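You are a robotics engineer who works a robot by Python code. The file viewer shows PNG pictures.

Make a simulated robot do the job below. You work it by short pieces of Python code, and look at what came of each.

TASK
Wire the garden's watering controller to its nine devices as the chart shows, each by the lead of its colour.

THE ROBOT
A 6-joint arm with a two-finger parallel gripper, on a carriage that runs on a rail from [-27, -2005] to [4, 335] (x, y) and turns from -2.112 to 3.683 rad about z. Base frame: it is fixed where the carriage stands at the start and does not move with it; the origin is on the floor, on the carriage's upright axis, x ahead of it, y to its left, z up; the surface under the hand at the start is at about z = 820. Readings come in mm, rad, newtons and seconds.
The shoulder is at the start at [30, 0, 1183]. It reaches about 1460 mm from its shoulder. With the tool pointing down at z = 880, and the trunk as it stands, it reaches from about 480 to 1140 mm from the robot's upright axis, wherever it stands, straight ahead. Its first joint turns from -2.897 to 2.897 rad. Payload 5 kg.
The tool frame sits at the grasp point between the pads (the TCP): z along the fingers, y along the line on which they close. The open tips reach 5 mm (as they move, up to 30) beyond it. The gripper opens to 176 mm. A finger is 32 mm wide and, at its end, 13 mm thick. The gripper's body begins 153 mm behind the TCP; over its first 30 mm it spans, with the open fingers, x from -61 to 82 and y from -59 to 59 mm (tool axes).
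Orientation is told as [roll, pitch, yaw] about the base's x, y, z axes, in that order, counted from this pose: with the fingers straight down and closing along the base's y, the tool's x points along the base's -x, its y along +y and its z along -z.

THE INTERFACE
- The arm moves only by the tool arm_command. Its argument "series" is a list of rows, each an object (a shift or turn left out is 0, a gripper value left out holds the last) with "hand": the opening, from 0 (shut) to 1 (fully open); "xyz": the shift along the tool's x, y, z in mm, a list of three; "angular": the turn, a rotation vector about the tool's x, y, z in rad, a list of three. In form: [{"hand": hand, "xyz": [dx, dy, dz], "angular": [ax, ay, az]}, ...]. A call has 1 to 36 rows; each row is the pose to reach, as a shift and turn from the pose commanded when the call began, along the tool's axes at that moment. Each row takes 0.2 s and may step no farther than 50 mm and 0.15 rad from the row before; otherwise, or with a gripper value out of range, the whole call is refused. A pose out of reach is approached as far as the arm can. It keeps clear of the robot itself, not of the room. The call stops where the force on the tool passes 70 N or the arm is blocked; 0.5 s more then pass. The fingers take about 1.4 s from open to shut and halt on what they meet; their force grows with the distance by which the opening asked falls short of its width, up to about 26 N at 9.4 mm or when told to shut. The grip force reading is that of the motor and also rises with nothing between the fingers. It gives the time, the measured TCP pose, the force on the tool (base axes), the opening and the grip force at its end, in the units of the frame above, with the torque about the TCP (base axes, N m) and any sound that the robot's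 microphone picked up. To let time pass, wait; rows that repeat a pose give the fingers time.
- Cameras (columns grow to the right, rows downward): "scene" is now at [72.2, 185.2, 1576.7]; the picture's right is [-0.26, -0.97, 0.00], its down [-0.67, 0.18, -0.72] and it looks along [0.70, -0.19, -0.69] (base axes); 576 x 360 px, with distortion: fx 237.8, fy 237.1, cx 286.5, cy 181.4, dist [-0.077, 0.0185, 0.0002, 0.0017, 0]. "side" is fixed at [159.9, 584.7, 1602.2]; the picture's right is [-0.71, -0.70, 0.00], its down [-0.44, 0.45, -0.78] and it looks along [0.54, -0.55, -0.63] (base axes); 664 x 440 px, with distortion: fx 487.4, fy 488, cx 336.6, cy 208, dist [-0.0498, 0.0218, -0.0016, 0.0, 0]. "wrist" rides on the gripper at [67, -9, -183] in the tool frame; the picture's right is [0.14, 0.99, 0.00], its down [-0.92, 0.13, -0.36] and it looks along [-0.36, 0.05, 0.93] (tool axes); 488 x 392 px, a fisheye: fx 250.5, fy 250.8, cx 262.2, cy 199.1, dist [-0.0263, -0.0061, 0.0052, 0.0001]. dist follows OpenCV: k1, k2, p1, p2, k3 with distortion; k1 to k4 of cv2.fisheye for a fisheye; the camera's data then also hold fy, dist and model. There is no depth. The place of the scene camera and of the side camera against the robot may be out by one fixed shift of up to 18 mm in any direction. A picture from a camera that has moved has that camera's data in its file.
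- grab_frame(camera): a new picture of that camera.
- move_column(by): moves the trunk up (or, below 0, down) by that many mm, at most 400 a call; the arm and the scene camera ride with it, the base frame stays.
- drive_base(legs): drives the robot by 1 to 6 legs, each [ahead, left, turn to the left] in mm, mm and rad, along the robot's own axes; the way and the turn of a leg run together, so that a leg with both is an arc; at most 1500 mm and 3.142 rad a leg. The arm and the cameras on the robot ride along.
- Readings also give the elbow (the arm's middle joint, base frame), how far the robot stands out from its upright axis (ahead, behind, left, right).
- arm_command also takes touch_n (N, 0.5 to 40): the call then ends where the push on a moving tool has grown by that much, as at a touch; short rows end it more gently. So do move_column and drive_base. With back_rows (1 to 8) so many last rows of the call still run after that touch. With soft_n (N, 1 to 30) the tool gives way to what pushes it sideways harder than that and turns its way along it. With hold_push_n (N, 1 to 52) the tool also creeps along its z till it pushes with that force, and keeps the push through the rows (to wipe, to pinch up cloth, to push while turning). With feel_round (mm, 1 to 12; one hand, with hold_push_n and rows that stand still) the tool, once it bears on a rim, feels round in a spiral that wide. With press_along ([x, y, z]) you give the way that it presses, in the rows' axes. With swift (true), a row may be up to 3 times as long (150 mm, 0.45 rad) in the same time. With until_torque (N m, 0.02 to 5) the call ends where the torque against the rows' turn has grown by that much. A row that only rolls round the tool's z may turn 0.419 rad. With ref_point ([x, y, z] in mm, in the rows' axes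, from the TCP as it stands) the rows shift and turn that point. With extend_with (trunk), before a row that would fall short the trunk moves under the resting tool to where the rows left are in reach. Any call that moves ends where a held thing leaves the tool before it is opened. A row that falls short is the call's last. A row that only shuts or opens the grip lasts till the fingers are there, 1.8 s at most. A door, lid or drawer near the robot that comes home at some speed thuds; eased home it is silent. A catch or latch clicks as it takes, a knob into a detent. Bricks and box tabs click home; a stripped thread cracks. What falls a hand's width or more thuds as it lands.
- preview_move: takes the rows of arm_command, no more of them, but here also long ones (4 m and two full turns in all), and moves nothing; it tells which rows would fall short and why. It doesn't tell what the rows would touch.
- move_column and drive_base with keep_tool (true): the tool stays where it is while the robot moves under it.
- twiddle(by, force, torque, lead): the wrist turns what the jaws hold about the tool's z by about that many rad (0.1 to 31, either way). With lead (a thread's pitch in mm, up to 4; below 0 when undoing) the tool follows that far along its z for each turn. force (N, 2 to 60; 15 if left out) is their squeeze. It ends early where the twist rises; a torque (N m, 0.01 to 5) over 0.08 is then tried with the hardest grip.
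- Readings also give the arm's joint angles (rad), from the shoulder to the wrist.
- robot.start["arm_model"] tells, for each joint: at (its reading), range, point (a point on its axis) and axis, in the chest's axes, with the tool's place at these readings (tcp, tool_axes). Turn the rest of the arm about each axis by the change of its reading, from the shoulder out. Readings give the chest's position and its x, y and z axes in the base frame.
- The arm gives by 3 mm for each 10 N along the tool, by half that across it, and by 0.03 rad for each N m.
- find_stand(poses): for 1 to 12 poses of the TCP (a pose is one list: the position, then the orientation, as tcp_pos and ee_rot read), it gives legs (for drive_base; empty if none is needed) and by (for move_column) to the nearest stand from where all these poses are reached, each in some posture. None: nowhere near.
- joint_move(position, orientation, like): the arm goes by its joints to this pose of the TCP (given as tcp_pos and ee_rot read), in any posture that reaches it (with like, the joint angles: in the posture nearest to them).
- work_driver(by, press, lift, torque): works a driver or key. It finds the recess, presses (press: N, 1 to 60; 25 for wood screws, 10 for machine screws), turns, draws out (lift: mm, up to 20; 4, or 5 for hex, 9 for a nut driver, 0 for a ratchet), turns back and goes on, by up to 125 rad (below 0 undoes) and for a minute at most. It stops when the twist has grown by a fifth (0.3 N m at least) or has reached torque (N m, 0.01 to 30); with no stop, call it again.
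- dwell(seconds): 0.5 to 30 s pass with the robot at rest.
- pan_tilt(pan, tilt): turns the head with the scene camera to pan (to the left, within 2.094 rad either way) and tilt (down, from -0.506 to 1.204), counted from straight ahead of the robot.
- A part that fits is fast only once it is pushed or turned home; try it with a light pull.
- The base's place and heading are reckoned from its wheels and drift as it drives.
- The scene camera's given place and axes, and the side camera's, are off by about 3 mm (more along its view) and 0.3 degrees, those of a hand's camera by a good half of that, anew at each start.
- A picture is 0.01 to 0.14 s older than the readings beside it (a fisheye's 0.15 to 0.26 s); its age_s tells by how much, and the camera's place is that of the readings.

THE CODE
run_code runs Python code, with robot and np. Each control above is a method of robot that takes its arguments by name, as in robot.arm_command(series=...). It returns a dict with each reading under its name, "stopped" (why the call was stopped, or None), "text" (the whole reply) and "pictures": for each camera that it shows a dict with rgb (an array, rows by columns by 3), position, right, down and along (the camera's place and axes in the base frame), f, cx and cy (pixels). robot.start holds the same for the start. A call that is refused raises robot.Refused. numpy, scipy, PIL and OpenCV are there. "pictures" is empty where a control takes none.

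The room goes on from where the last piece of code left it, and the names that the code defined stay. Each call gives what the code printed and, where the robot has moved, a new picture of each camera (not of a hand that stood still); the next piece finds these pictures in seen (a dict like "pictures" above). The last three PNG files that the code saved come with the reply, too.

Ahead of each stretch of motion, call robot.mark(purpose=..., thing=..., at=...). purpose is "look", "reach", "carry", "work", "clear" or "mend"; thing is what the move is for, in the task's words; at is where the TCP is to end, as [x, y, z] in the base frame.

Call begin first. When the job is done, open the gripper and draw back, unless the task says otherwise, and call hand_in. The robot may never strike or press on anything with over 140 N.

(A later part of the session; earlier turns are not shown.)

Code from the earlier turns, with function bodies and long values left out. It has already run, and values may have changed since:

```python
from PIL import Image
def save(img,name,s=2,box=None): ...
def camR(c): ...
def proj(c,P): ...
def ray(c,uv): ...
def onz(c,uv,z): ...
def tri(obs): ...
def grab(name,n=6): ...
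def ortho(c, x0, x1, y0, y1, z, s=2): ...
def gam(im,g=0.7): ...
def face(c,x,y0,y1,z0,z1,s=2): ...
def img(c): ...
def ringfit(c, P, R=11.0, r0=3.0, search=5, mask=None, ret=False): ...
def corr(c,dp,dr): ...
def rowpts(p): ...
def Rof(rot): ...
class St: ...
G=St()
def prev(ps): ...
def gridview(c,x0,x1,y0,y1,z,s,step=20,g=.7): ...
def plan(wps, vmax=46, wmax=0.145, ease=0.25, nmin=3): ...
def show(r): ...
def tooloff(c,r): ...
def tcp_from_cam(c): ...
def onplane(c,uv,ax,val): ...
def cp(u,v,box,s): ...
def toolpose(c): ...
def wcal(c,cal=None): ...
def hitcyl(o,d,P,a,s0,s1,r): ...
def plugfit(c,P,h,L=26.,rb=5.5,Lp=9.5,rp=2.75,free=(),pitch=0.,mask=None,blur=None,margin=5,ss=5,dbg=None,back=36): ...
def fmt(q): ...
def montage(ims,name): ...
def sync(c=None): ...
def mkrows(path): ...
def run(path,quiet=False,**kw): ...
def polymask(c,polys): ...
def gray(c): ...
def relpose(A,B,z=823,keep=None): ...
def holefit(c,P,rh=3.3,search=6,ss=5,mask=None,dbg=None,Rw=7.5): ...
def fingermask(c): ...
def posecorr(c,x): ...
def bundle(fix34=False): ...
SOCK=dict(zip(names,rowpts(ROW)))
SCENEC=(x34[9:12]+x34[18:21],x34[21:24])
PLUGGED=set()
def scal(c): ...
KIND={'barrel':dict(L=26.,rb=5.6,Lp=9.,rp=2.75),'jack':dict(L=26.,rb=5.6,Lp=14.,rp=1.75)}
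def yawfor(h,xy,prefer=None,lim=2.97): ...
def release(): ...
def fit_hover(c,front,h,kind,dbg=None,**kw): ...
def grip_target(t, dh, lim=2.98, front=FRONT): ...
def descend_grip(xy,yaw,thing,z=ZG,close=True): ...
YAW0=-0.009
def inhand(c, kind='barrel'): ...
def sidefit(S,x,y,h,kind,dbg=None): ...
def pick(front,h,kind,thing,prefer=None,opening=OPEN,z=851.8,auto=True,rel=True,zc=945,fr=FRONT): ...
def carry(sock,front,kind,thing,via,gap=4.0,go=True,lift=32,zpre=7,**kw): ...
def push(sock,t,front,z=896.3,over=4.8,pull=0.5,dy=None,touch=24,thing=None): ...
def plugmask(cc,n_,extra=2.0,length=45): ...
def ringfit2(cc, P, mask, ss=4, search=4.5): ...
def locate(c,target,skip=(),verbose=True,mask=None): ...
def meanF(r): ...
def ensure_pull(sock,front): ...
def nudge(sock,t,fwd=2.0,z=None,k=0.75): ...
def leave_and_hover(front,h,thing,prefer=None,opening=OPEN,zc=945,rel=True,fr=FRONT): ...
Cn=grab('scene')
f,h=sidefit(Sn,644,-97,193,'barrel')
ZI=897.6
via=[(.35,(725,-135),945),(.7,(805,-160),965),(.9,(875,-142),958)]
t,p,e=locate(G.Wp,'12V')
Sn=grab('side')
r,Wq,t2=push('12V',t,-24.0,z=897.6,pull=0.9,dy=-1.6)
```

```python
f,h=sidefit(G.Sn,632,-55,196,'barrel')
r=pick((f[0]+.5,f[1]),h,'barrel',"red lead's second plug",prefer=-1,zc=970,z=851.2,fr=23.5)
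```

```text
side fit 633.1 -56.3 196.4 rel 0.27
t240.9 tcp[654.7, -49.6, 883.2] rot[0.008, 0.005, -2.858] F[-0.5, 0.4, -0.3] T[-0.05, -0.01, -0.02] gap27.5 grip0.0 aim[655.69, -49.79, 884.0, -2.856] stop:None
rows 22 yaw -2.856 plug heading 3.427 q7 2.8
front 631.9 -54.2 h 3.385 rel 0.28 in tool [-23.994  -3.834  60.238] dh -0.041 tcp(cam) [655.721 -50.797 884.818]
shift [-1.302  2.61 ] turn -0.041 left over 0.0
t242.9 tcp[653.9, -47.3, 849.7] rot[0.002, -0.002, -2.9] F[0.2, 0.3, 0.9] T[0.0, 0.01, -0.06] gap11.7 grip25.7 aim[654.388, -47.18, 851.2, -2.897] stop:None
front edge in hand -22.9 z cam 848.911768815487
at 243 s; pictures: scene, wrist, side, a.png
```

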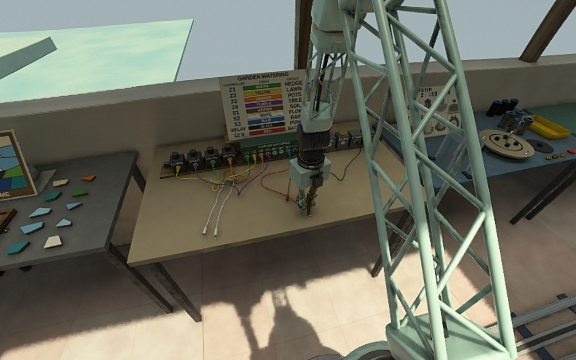

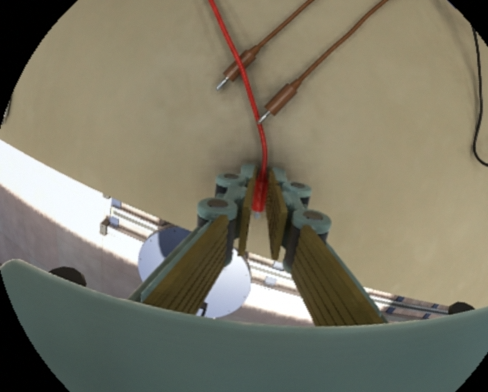

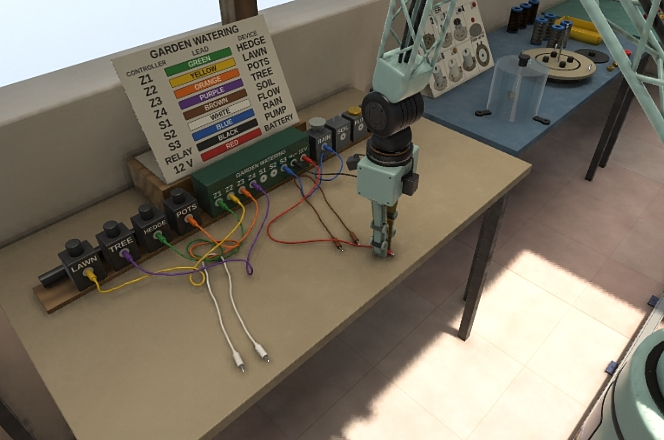

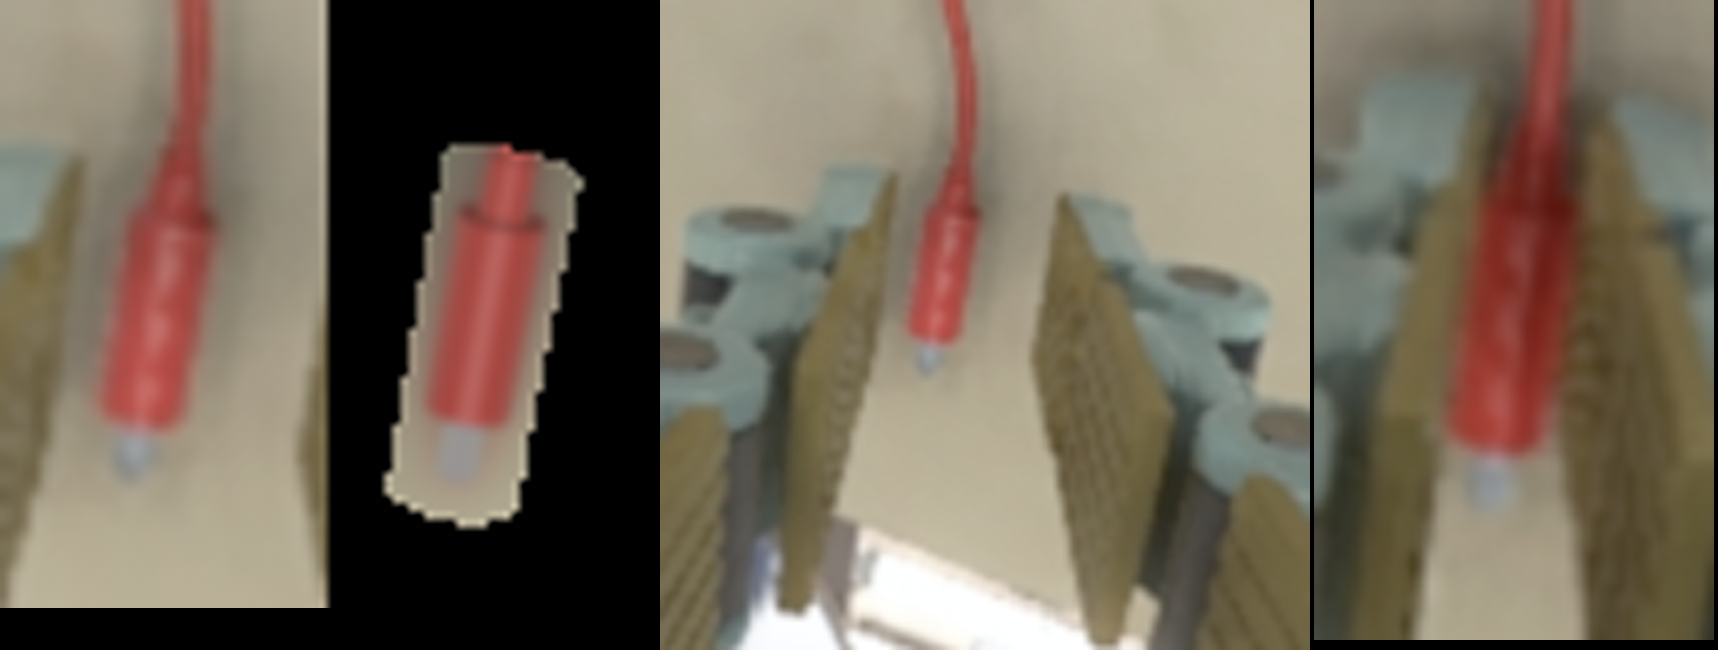

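```python
def carry(sock,front,kind,thing,via,gap=4.0,go=True,lift=32,zpre=7,bias=0.,**kw):
    S=SOCK[sock]+[0,bias,0]; d=-front+KIND[kind]['Lp']+gap; n=np.array([np.cos(YAW0),np.sin(YAW0)]); E=S[:2]-d*n
    p=G.p.copy(); y0=G.yaw; pre=E-14*n; v0=np.array(via[0][1],float); l=np.array(via[-1][1],float)
    w=([[*(p[:2]+.04*(v0-p[:2])),p[2]+lift,y0+.04*(YAW0-y0),0]] if lift else [])+[[*xy,z,y0+k*(YAW0-y0),0] for k,xy,z in via]
    w+=[[*(pre-32*n+.12*(l-pre)*[0,1]),ZI+zpre,y0+max(.94,via[-1][0]+.01)*(YAW0-y0) if via[-1][0]<.99 else YAW0,0],[*pre,ZI,YAW0,0]]
    path=np.vstack([plan(w),[[*(E-k*n),ZI,YAW0,0] for k in(8.5,4.2,1.4,0)]])
    if not go: return path
    robot.mark(purpose='carry',thing=thing,at=[*E,ZI])
    r=run(path,**kw); print('rows',len(path))
    if r['stopped']: return r
    G.Wp=grab('wrist'); G.t,p,e=locate(G.Wp,sock); print('front',round(inhand(G.Wp),1),'err',p-G.p)
    save(gam(G.Wp['rgb']),'a.png',9,(215,150,305,250)); return r
ZI=896.4
via=[(.2,(690,0),1020),(.5,(700,-170),1170),(.82,(820,-480),1040)]
pp=carry('BATTERY',G.fr,'barrel','',via,zpre=25,go=False); print(len(pp),prev(pp[:,:4].tolist()))
r=carry('BATTERY',G.fr,'barrel',"red lead's second plug to BATTERY",via,zpre=25,bias=-1.7)
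Sn=grab('side'); save(gam(Sn['rgb']),'b.png',5,(230,80,480,290))
```

```text
29 every row is in reach
t249.1 tcp[966.2, -512.8, 896.5] rot[0.004, 0.002, -0.013] F[0.2, 0.6, 0.1] T[0.03, 0.04, -0.01] gap11.7 grip25.1 aim[967.692, -514.249, 896.4, -0.009] stop:None
rows 29
BATTERY in tool [-38.247  -0.529  25.718] sd [0.269 0.1   0.507] | tcp [ 965.344 -512.039  895.77 ] rot [ 0.003 -0.    -0.01 ] | used ['SOIL', 'FLOW', 'BATTERY'] rms 0.04
front -23.0 err [-2.349  2.21  -0.63 ]
at 249 s; pictures: scene, wrist, side, a.png, b.png
```

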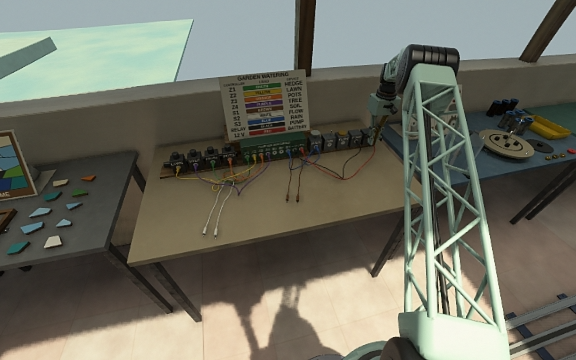

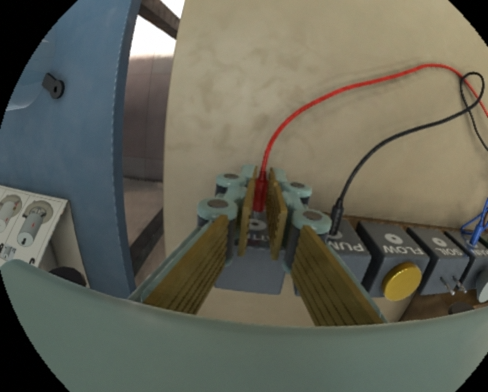

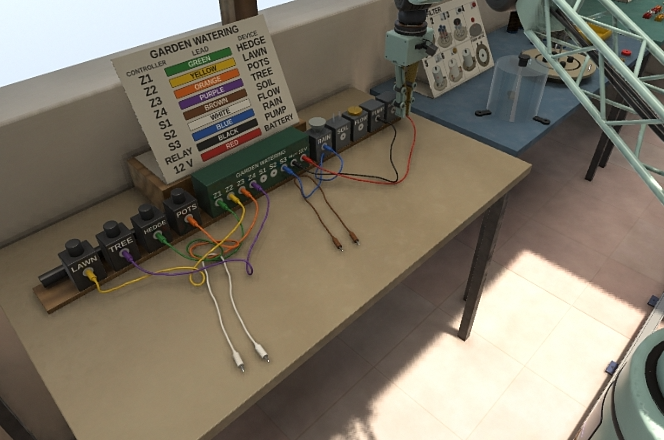

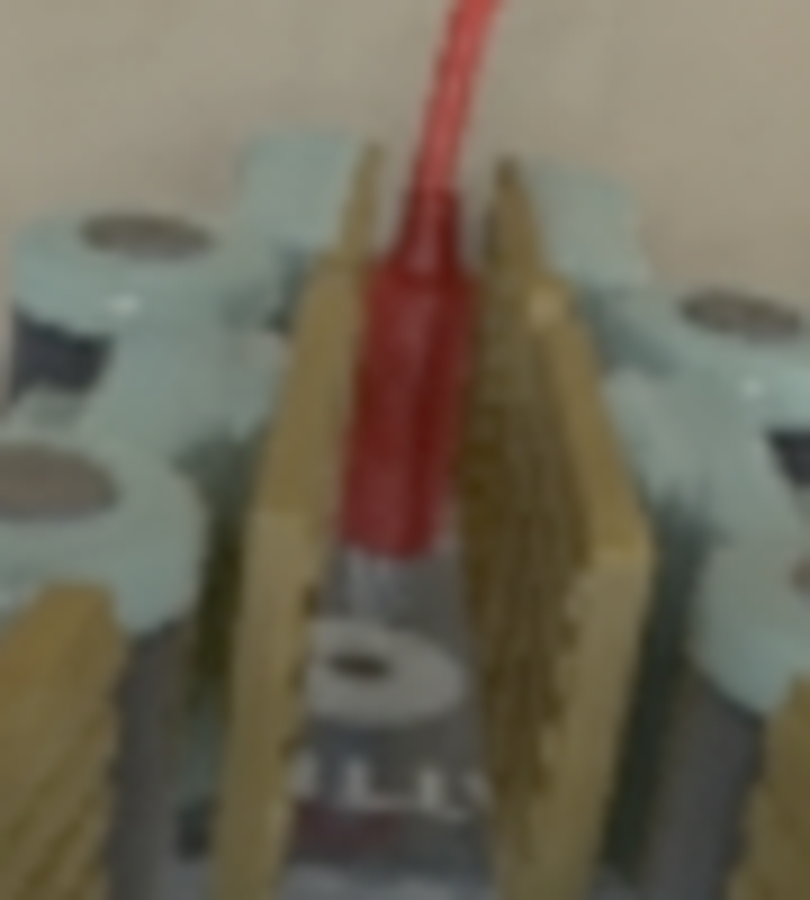

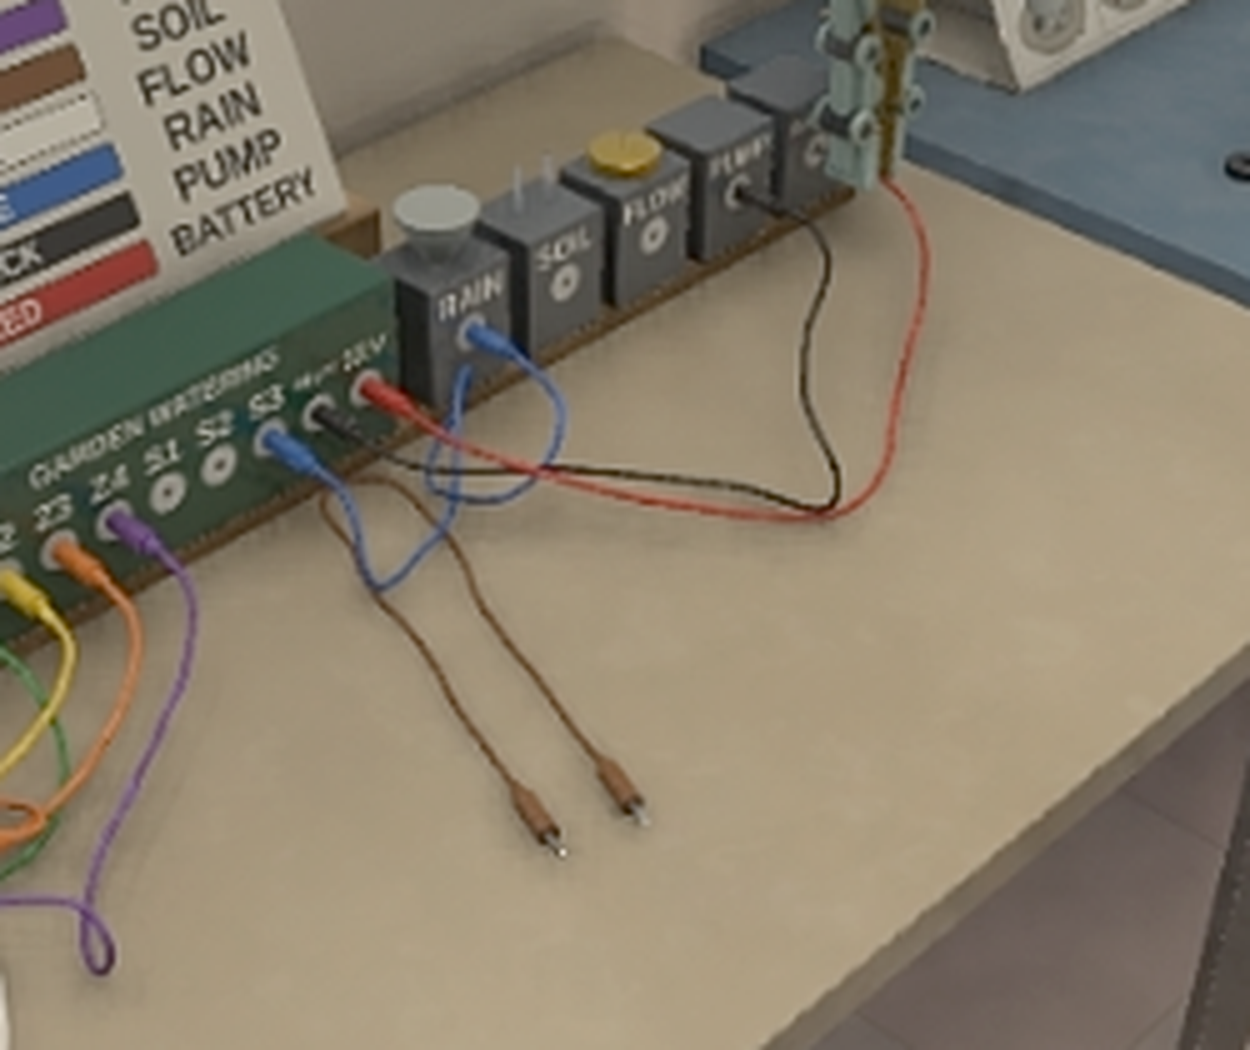

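```python
r,Wq,t2=push('BATTERY',G.t,-23.0,z=896.4,pull=1.6,dy=-0.4)
print(ensure_pull('BATTERY',-23.0) if 'BATTERY' in PLUGGED else None)
save(gam(Wq['rgb']),'a.png',9,(215,150,305,250))
```

```text
t251.6 tcp[978.9, -513.7, 894.7] rot[0.004, 0.0, -0.013] F[2.7, 1.3, -0.3] T[0.0, -0.02, 0.03] gap11.7 grip25.6 aim[978.673, -514.748, 896.4, -0.009] stop:None
   ['mean force: [2.02, 0.76, -0.22]', 'heard: snap']
BATTERY in tool [-22.884   0.44   25.952] sd [0.384 0.396 0.753] | tcp [ 980.674 -513.142  895.985] rot [ 0.001 -0.001 -0.009] | used ['SOIL', 'FLOW', 'PUMP*'] rms 0.079
front edge -23.0 hole plane -22.9
SEATED BATTERY
True
at 252 s; pictures: scene, wrist, side, a.png
```

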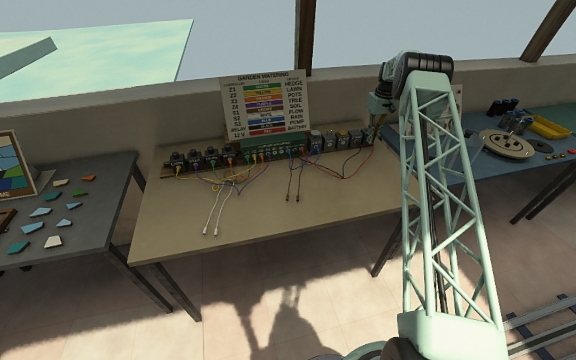

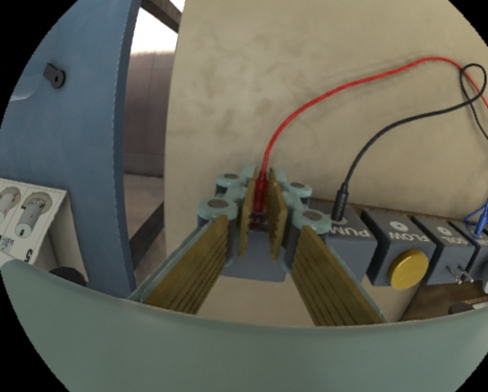

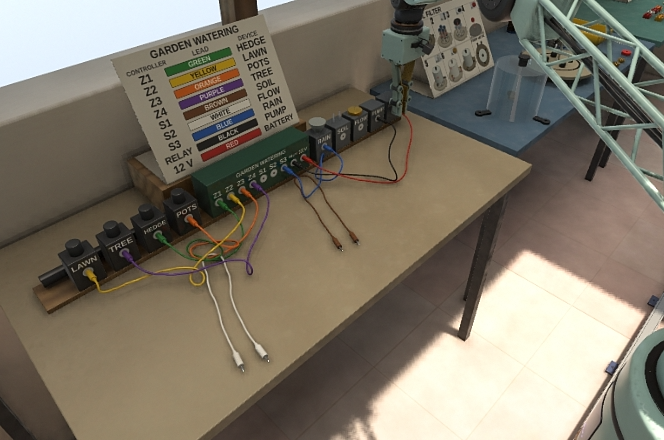

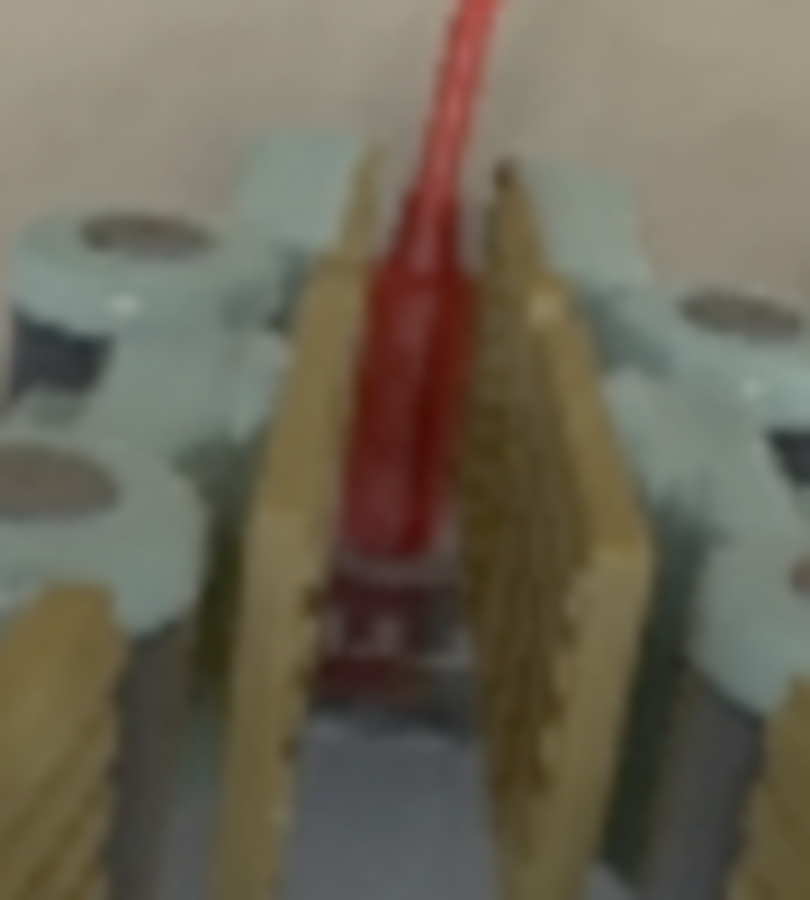

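```python
f,h=sidefit(G.Sn,727,12,158,'jack')
r=pick((f[0]+.5,f[1]),h,'jack',"brown lead's first plug",prefer=1,zc=970,z=851.2,fr=23.5)
```

```text
side fit 728.9 13.4 160.0 rel 0.39
t258.1 tcp[750.0, 6.0, 883.1] rot[0.003, 0.002, 2.794] F[-0.4, 0.6, 0.7] T[0.01, -0.06, 0.0] gap27.2 grip0.1 aim[750.97, 5.493, 884.0, 2.792] stop:None
rows 22 yaw 2.792 plug heading 2.792 q7 -2.777
front 729.9 11.4 h 2.765 rel 0.25 in tool [-20.287   1.417  57.881] dh -0.032 tcp(cam) [749.52    6.091 882.389]
shift [ 2.266 -3.131] turn -0.032 left over 0.0
t259.7 tcp[752.7, 3.0, 849.0] rot[0.002, 0.001, 2.762] F[0.6, 0.3, -0.2] T[-0.02, 0.02, -0.01] gap11.9 grip25.4 aim[753.236, 2.362, 851.2, 2.76] stop:None
front edge in hand -25.7 z cam 850.8104580697726
at 260 s; pictures: scene, wrist, side, a.png
```

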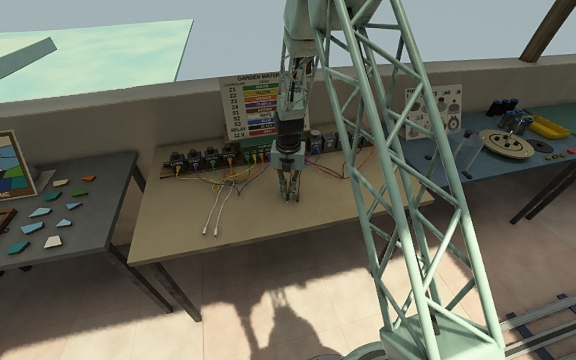

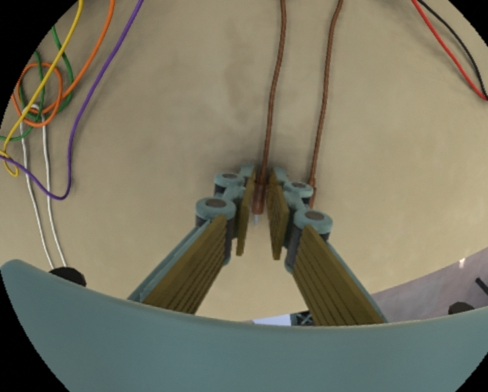

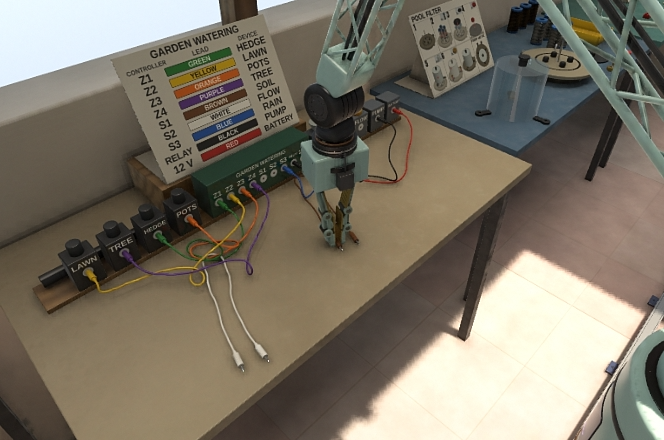

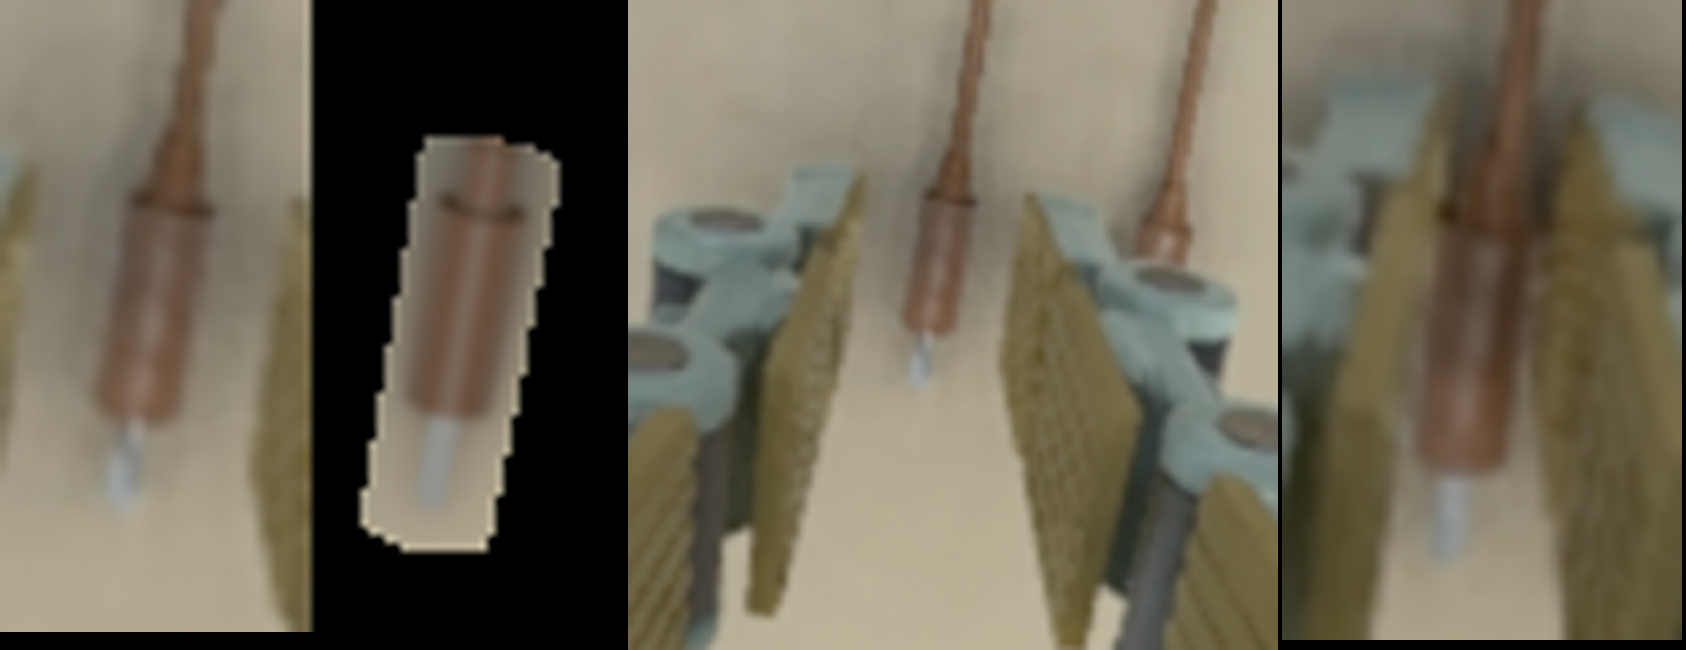

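```python
ZI=896.9
via=[(.45,(795,15),925),(.82,(860,-14),932)]
r=carry('S1',G.fr,'jack',"brown lead's first plug to S1",via,zpre=18,bias=-0.5)
Sn=grab('side'); save(gam(Sn['rgb']),'b.png',5,(200,100,450,290))
```

```text
t265.2 tcp[964.5, 2.1, 896.4] rot[-0.002, 0.0, -0.014] F[-0.3, -0.7, -0.2] T[0.02, -0.03, -0.02] gap11.8 grip25.5 aim[965.764, 1.987, 896.9, -0.009] stop:None
rows 25
S1 in tool [-44.489  -0.924  25.295] sd [0.107 0.122 0.177] | tcp [964.943   3.222 895.293] rot [-0.005 -0.001 -0.002] | used ['POTS*', 'Z1*', 'Z2*', 'S1', 'S3*', 'RELAY*', '12V*', 'RAIN*', 'SOIL', 'FLOW'] rms 0.168
front -25.7 err [-0.821  1.235 -1.607]
at 265 s; pictures: scene, wrist, side, a.png, b.png
```

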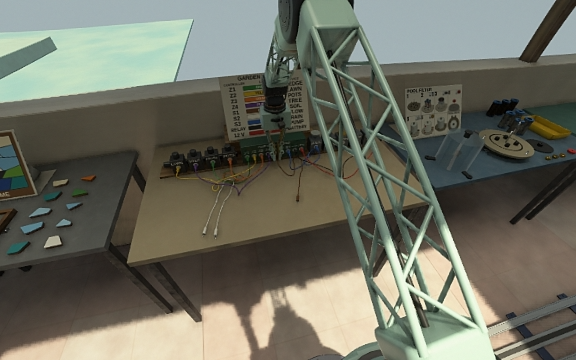

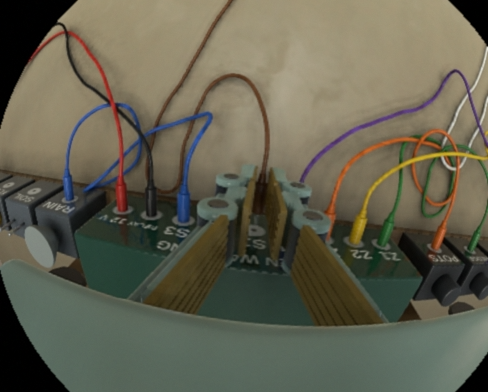

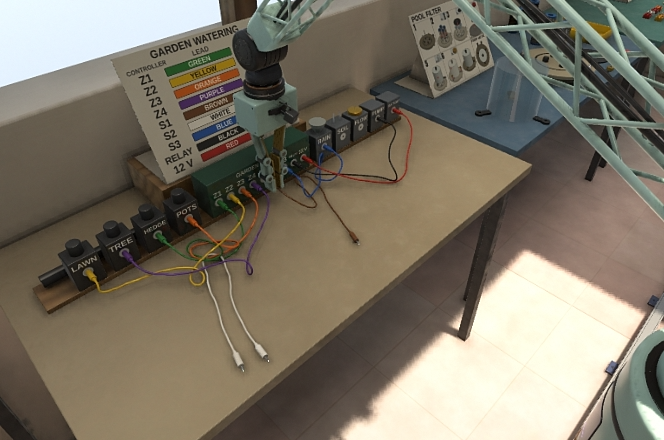

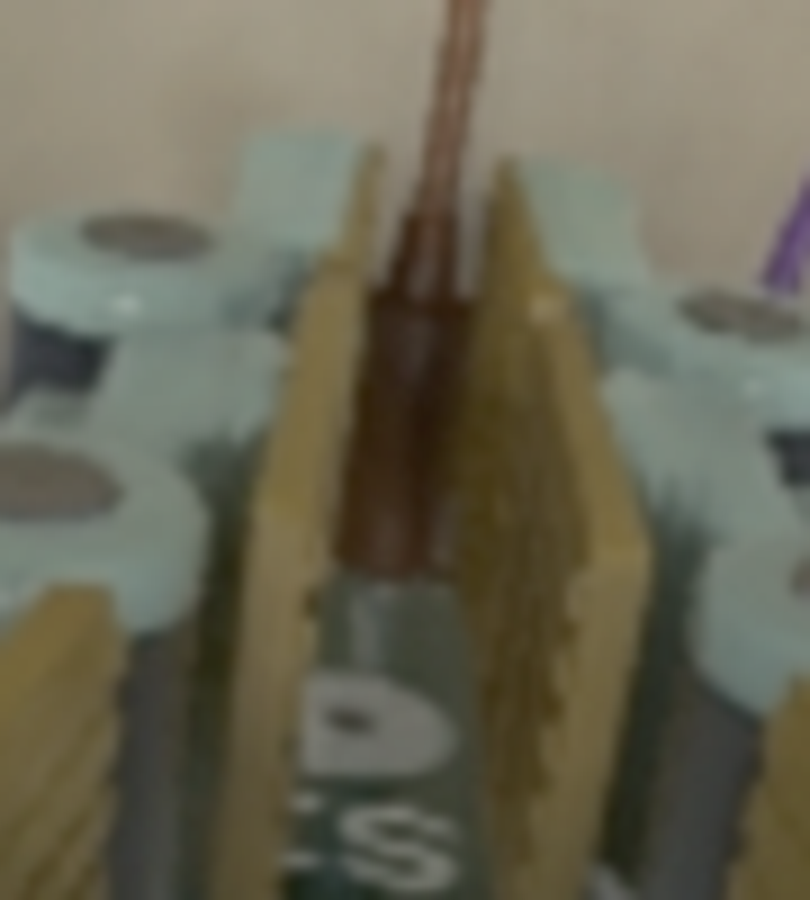

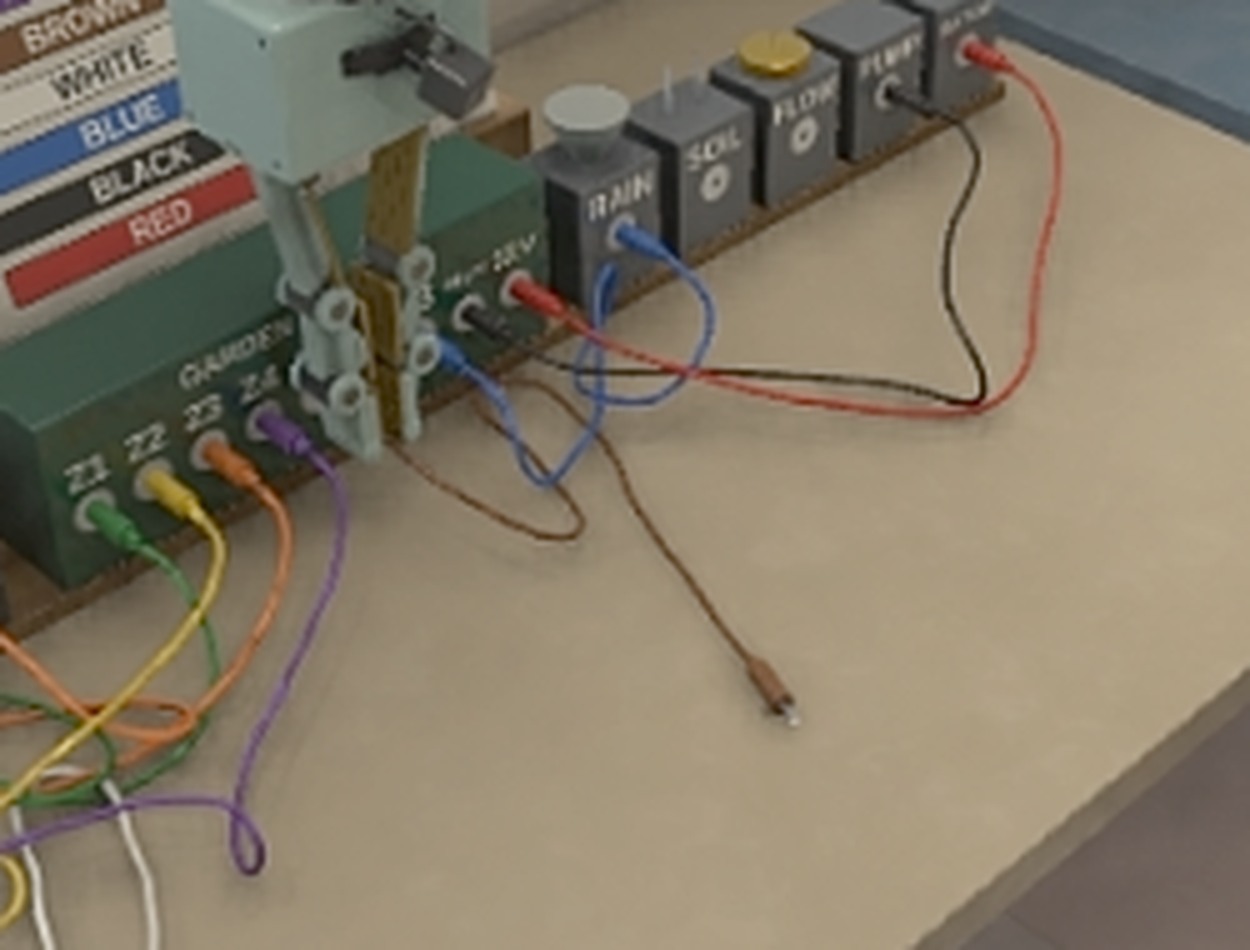

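```python
t=nudge('S1',G.t,fwd=2.0,z=897.1,k=2.9)
if abs(t[1])<.75 and abs(t[2]-26.2)<.9:
    r,Wq,t2=push('S1',t,-25.9,z=G.p[2]+.5*(26.2-t[2]),pull=0.9,dy=0.)
    print(ensure_pull('S1',-25.9) if 'S1' in PLUGGED else None)
```

```text
t266.0 tcp[967.8, -1.4, 894.7] rot[-0.002, 0.0, -0.014] F[-0.7, 0.2, 0.0] T[0.01, 0.03, 0.01] gap11.8 grip26.0 aim[967.764, -0.694, 897.1, -0.009] stop:None
S1 in tool [-42.769   2.595  24.886] sd [0.107 0.121 0.159] | tcp [966.666   0.114 894.956] rot [-0.004 -0.    -0.012] | used ['POTS*', 'Z1*', 'Z2*', 'S3*', 'RELAY*', '12V*', 'SOIL', 'FLOW'] rms 0.08
err [-1.098  0.808 -2.144]
at 266 s; pictures: scene, wrist, side, a.png
```

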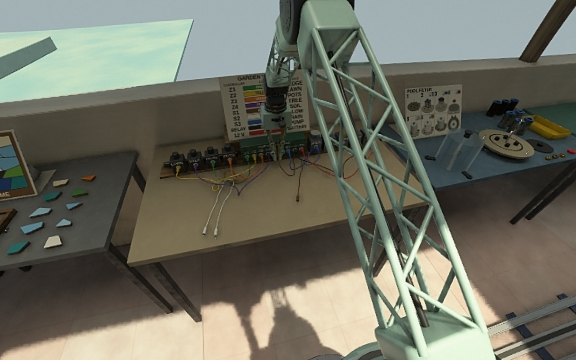

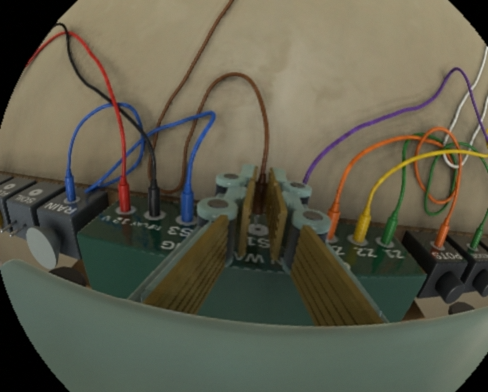

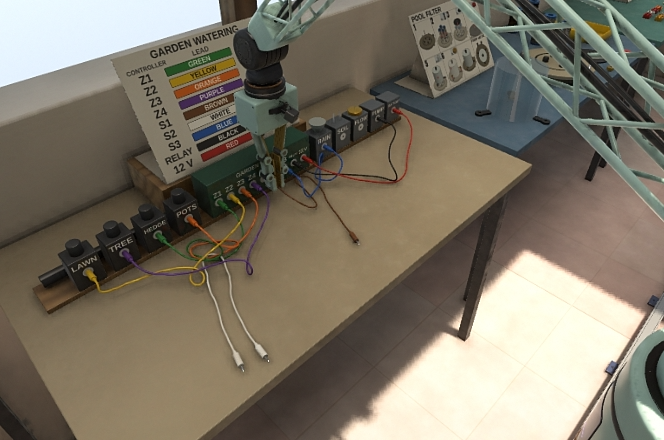

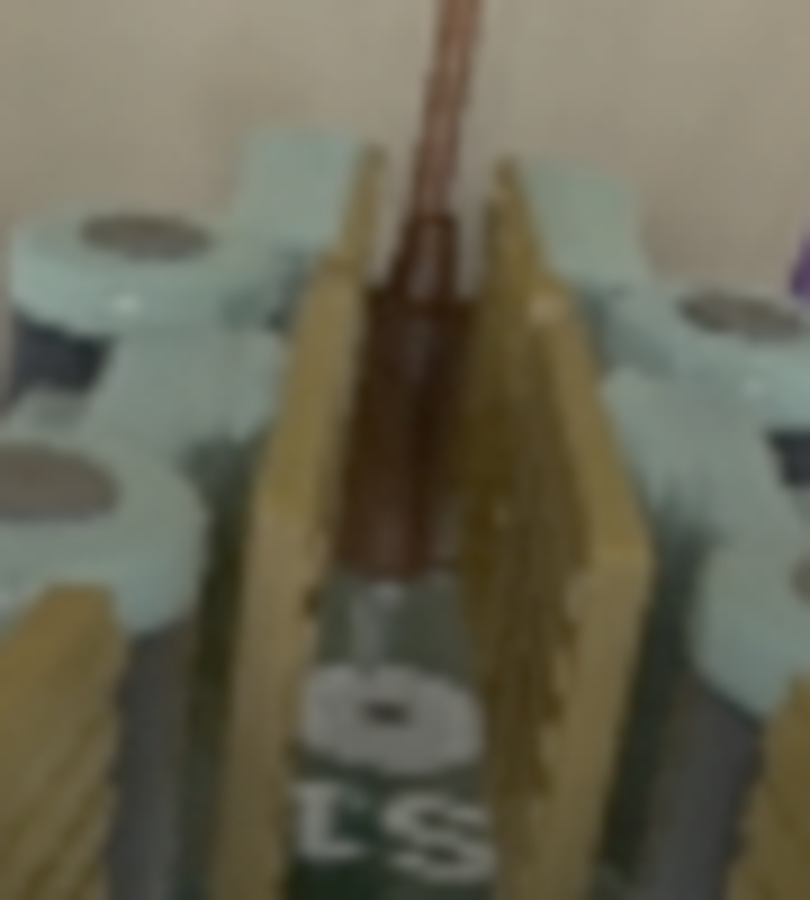

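```python
p0=G.p.copy(); d=np.array([1.0,2.6,0.3])
r=run([[*(p0+k*d),YAW0,0] for k in(.2,.45,.7,.88,1.)])
G.Wp=grab('wrist'); t,pp,e=locate(G.Wp,'S1',skip=('S1',)); print('err',pp-G.p); save(gam(G.Wp['rgb']),'a.png',9,(215,150,305,250))
if abs(t[1])<.75 and abs(t[2]-26.2)<.9:
    r,Wq,t2=push('S1',t,-25.9,z=G.p[2]+.5*(26.2-t[2]),pull=0.9,dy=max(0,t[1])*.7)
    print(ensure_pull('S1',-25.9) if 'S1' in PLUGGED else None)
```

```text
t267.2 tcp[968.4, 2.3, 896.4] rot[-0.002, 0.0, -0.014] F[0.0, 0.1, 0.2] T[0.0, 0.02, 0.01] gap11.8 grip25.6 aim[968.764, 1.906, 897.4, -0.009] stop:None
S1 in tool [-41.645  -0.081  25.615] sd [0.11  0.14  0.173] | tcp [967.867   2.799 895.746] rot [-0.006  0.002 -0.012] | used ['POTS*', 'Z1*', 'Z2*', 'S3*', 'RELAY*', '12V*', 'RAIN*', 'SOIL'] rms 0.131
err [-0.897  0.892 -1.654]
t270.0 tcp[984.1, 1.0, 894.5] rot[-0.004, -0.002, -0.013] F[5.2, -1.9, -4.6] T[-0.04, -0.07, -0.03] gap11.8 grip25.9 aim[982.358, 1.784, 897.693, -0.009] stop:None
   ['mean force: [4.83, -1.3, -3.37]', 'heard: snap']
S1 in tool [-24.887  -0.268  24.795] sd [0.116 0.125 0.19 ] | tcp [984.531   2.878 894.799] rot [-0.007 -0.002 -0.014] | used ['Z1*', 'Z2*', 'S3*', 'RELAY*', '12V*', 'SOIL'] rms 0.065
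front edge -25.9 hole plane -24.9
SEATED S1
True
at 270 s; pictures: scene, wrist, side, a.png
```

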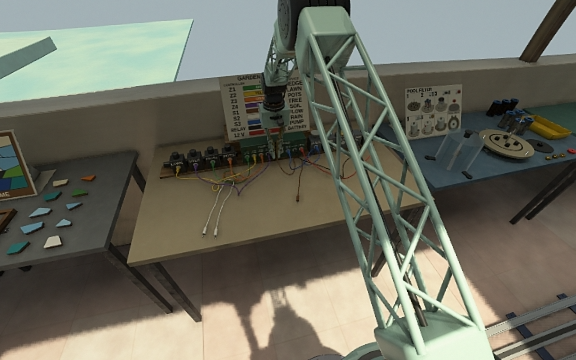

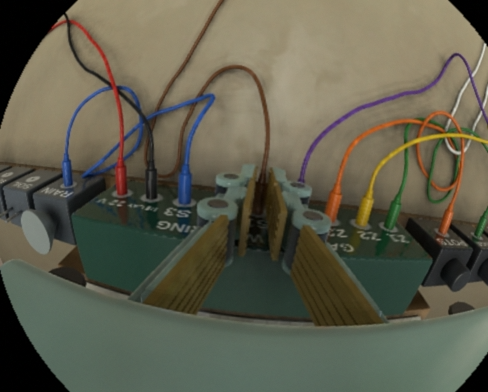

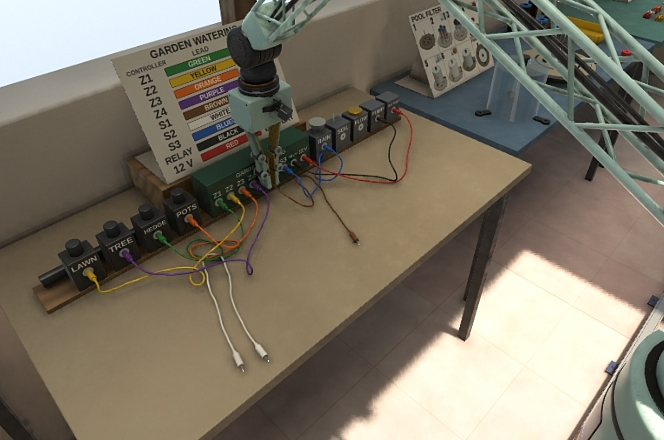

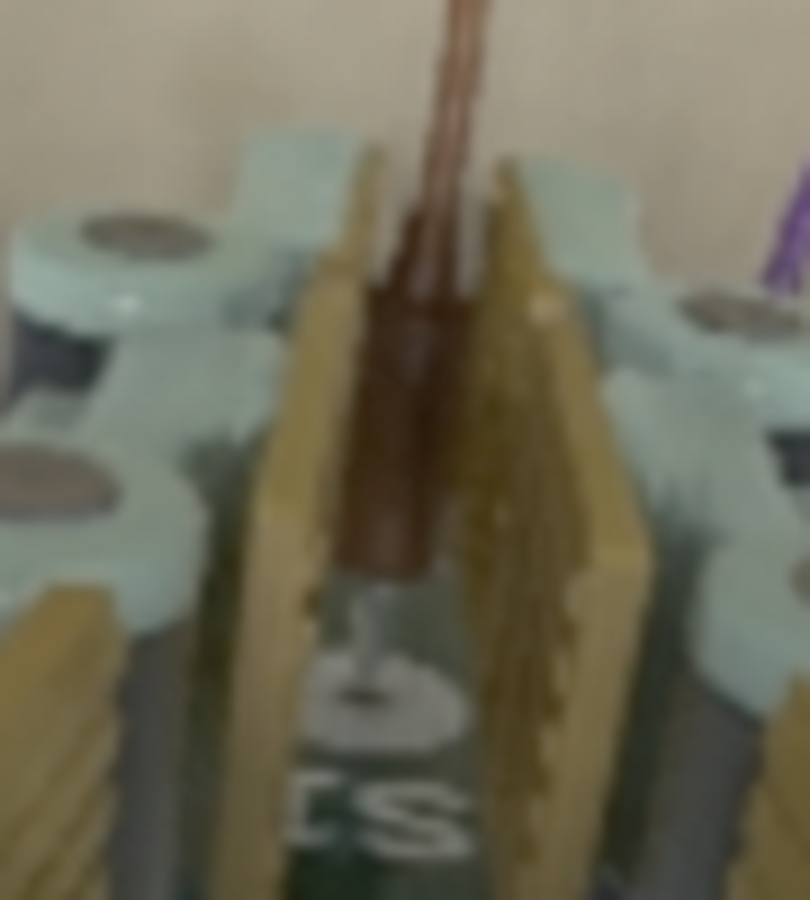

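```python
f,h=sidefit(G.Sn,716,-29,157,'jack')
r=pick((f[0]+.5,f[1]-1),h,'jack',"brown lead's second plug",prefer=1,zc=965,z=851.6,fr=23.0)
```

```text
side fit 714.5 -28.3 159.8 rel 0.29
t276.4 tcp[737.0, -38.7, 883.7] rot[0.001, 0.004, 2.79] F[1.2, -1.4, -0.4] T[0.02, 0.01, 0.0] gap27.3 grip0.1 aim[736.589, -37.247, 884.0, 2.789] stop:None
rows 22 yaw 2.789 plug heading 2.789 q7 -2.838
front 716.2 -30.1 h 2.77 rel 0.23 in tool [-21.503  -0.32   58.477] dh -0.019 tcp(cam) [736.097 -37.761 883.034]
shift [ 1.36  -0.627] turn -0.019 left over 0.0
t278.2 tcp[737.8, -38.3, 850.9] rot[0.0, 0.004, 2.769] F[0.7, -0.9, 0.2] T[0.03, 0.0, 0.02] gap12.1 grip25.2 aim[737.949, -37.874, 851.6, 2.77] stop:None
front edge in hand -24.1 z cam 851.2114000543023
at 278 s; pictures: scene, wrist, side, a.png
```

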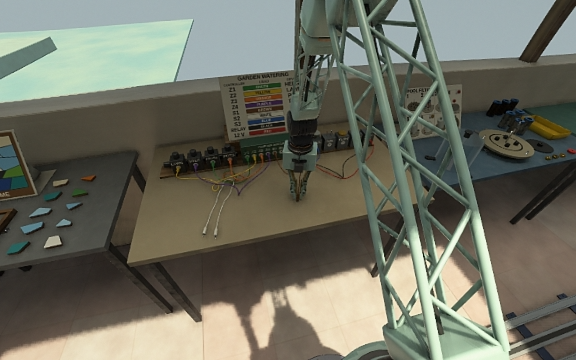

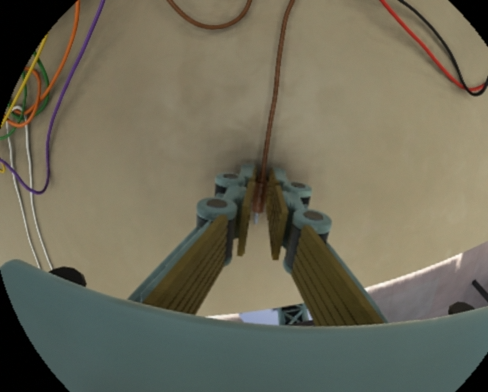

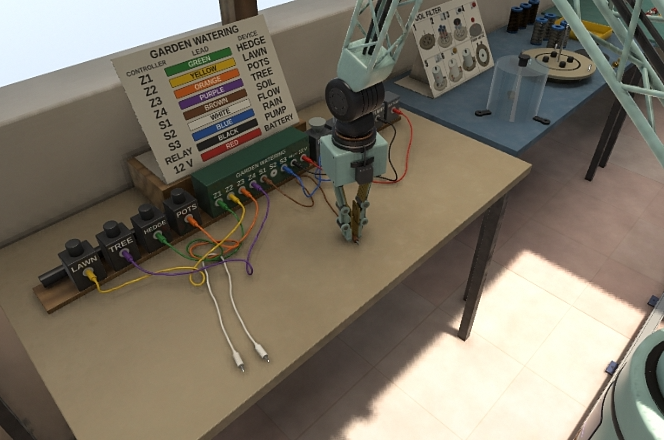

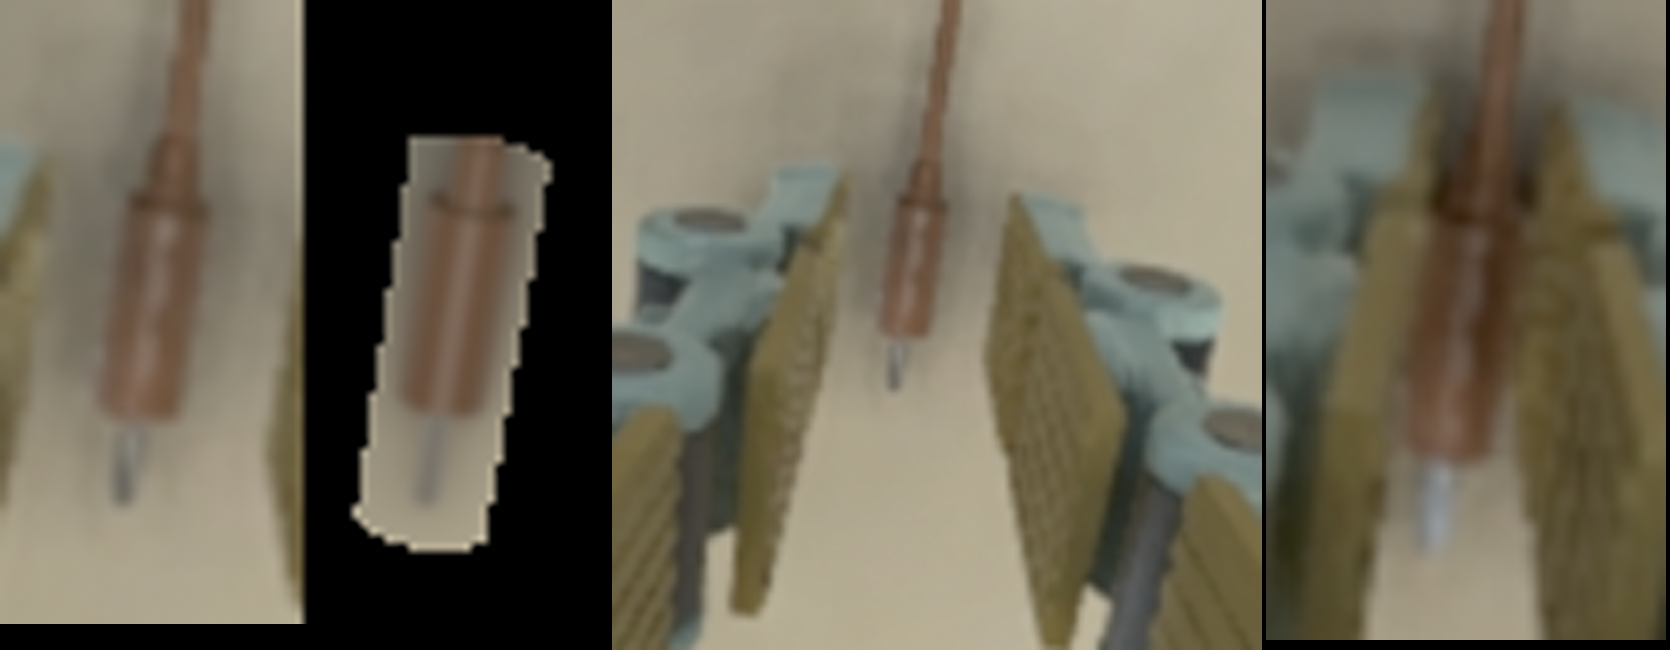

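```python
ZI=897.1
via=[(.28,(690,-120),925),(.58,(715,-250),1000),(.86,(850,-288),985)]
pp=carry('SOIL',G.fr,'jack','',via,zpre=28,go=False); print(len(pp),prev(pp[:,:4].tolist()))
r=carry('SOIL',G.fr,'jack',"brown lead's second plug to SOIL",via,zpre=28,bias=-1.5)
Sn=grab('side'); save(gam(Sn['rgb']),'b.png',5,(200,80,450,270))
```

```text
26 every row is in reach
t283.7 tcp[964.8, -290.3, 895.9] rot[-0.002, -0.004, -0.01] F[0.1, -0.1, -0.1] T[-0.04, -0.01, -0.01] gap12.1 grip25.6 aim[964.058, -289.008, 897.1, -0.009] stop:None
rows 26
SOIL in tool [-43.418   2.627  25.665] sd [0.114 0.078 0.197] | tcp [ 962.613 -290.141  895.548] rot [-0.001 -0.004 -0.008] | used ['S2', 'S3*', 'RELAY*', '12V*', 'RAIN*', 'SOIL', 'FLOW', 'PUMP*'] rms 0.123
front -24.1 err [-1.445 -1.132 -1.552]
at 284 s; pictures: scene, wrist, side, a.png, b.png
```

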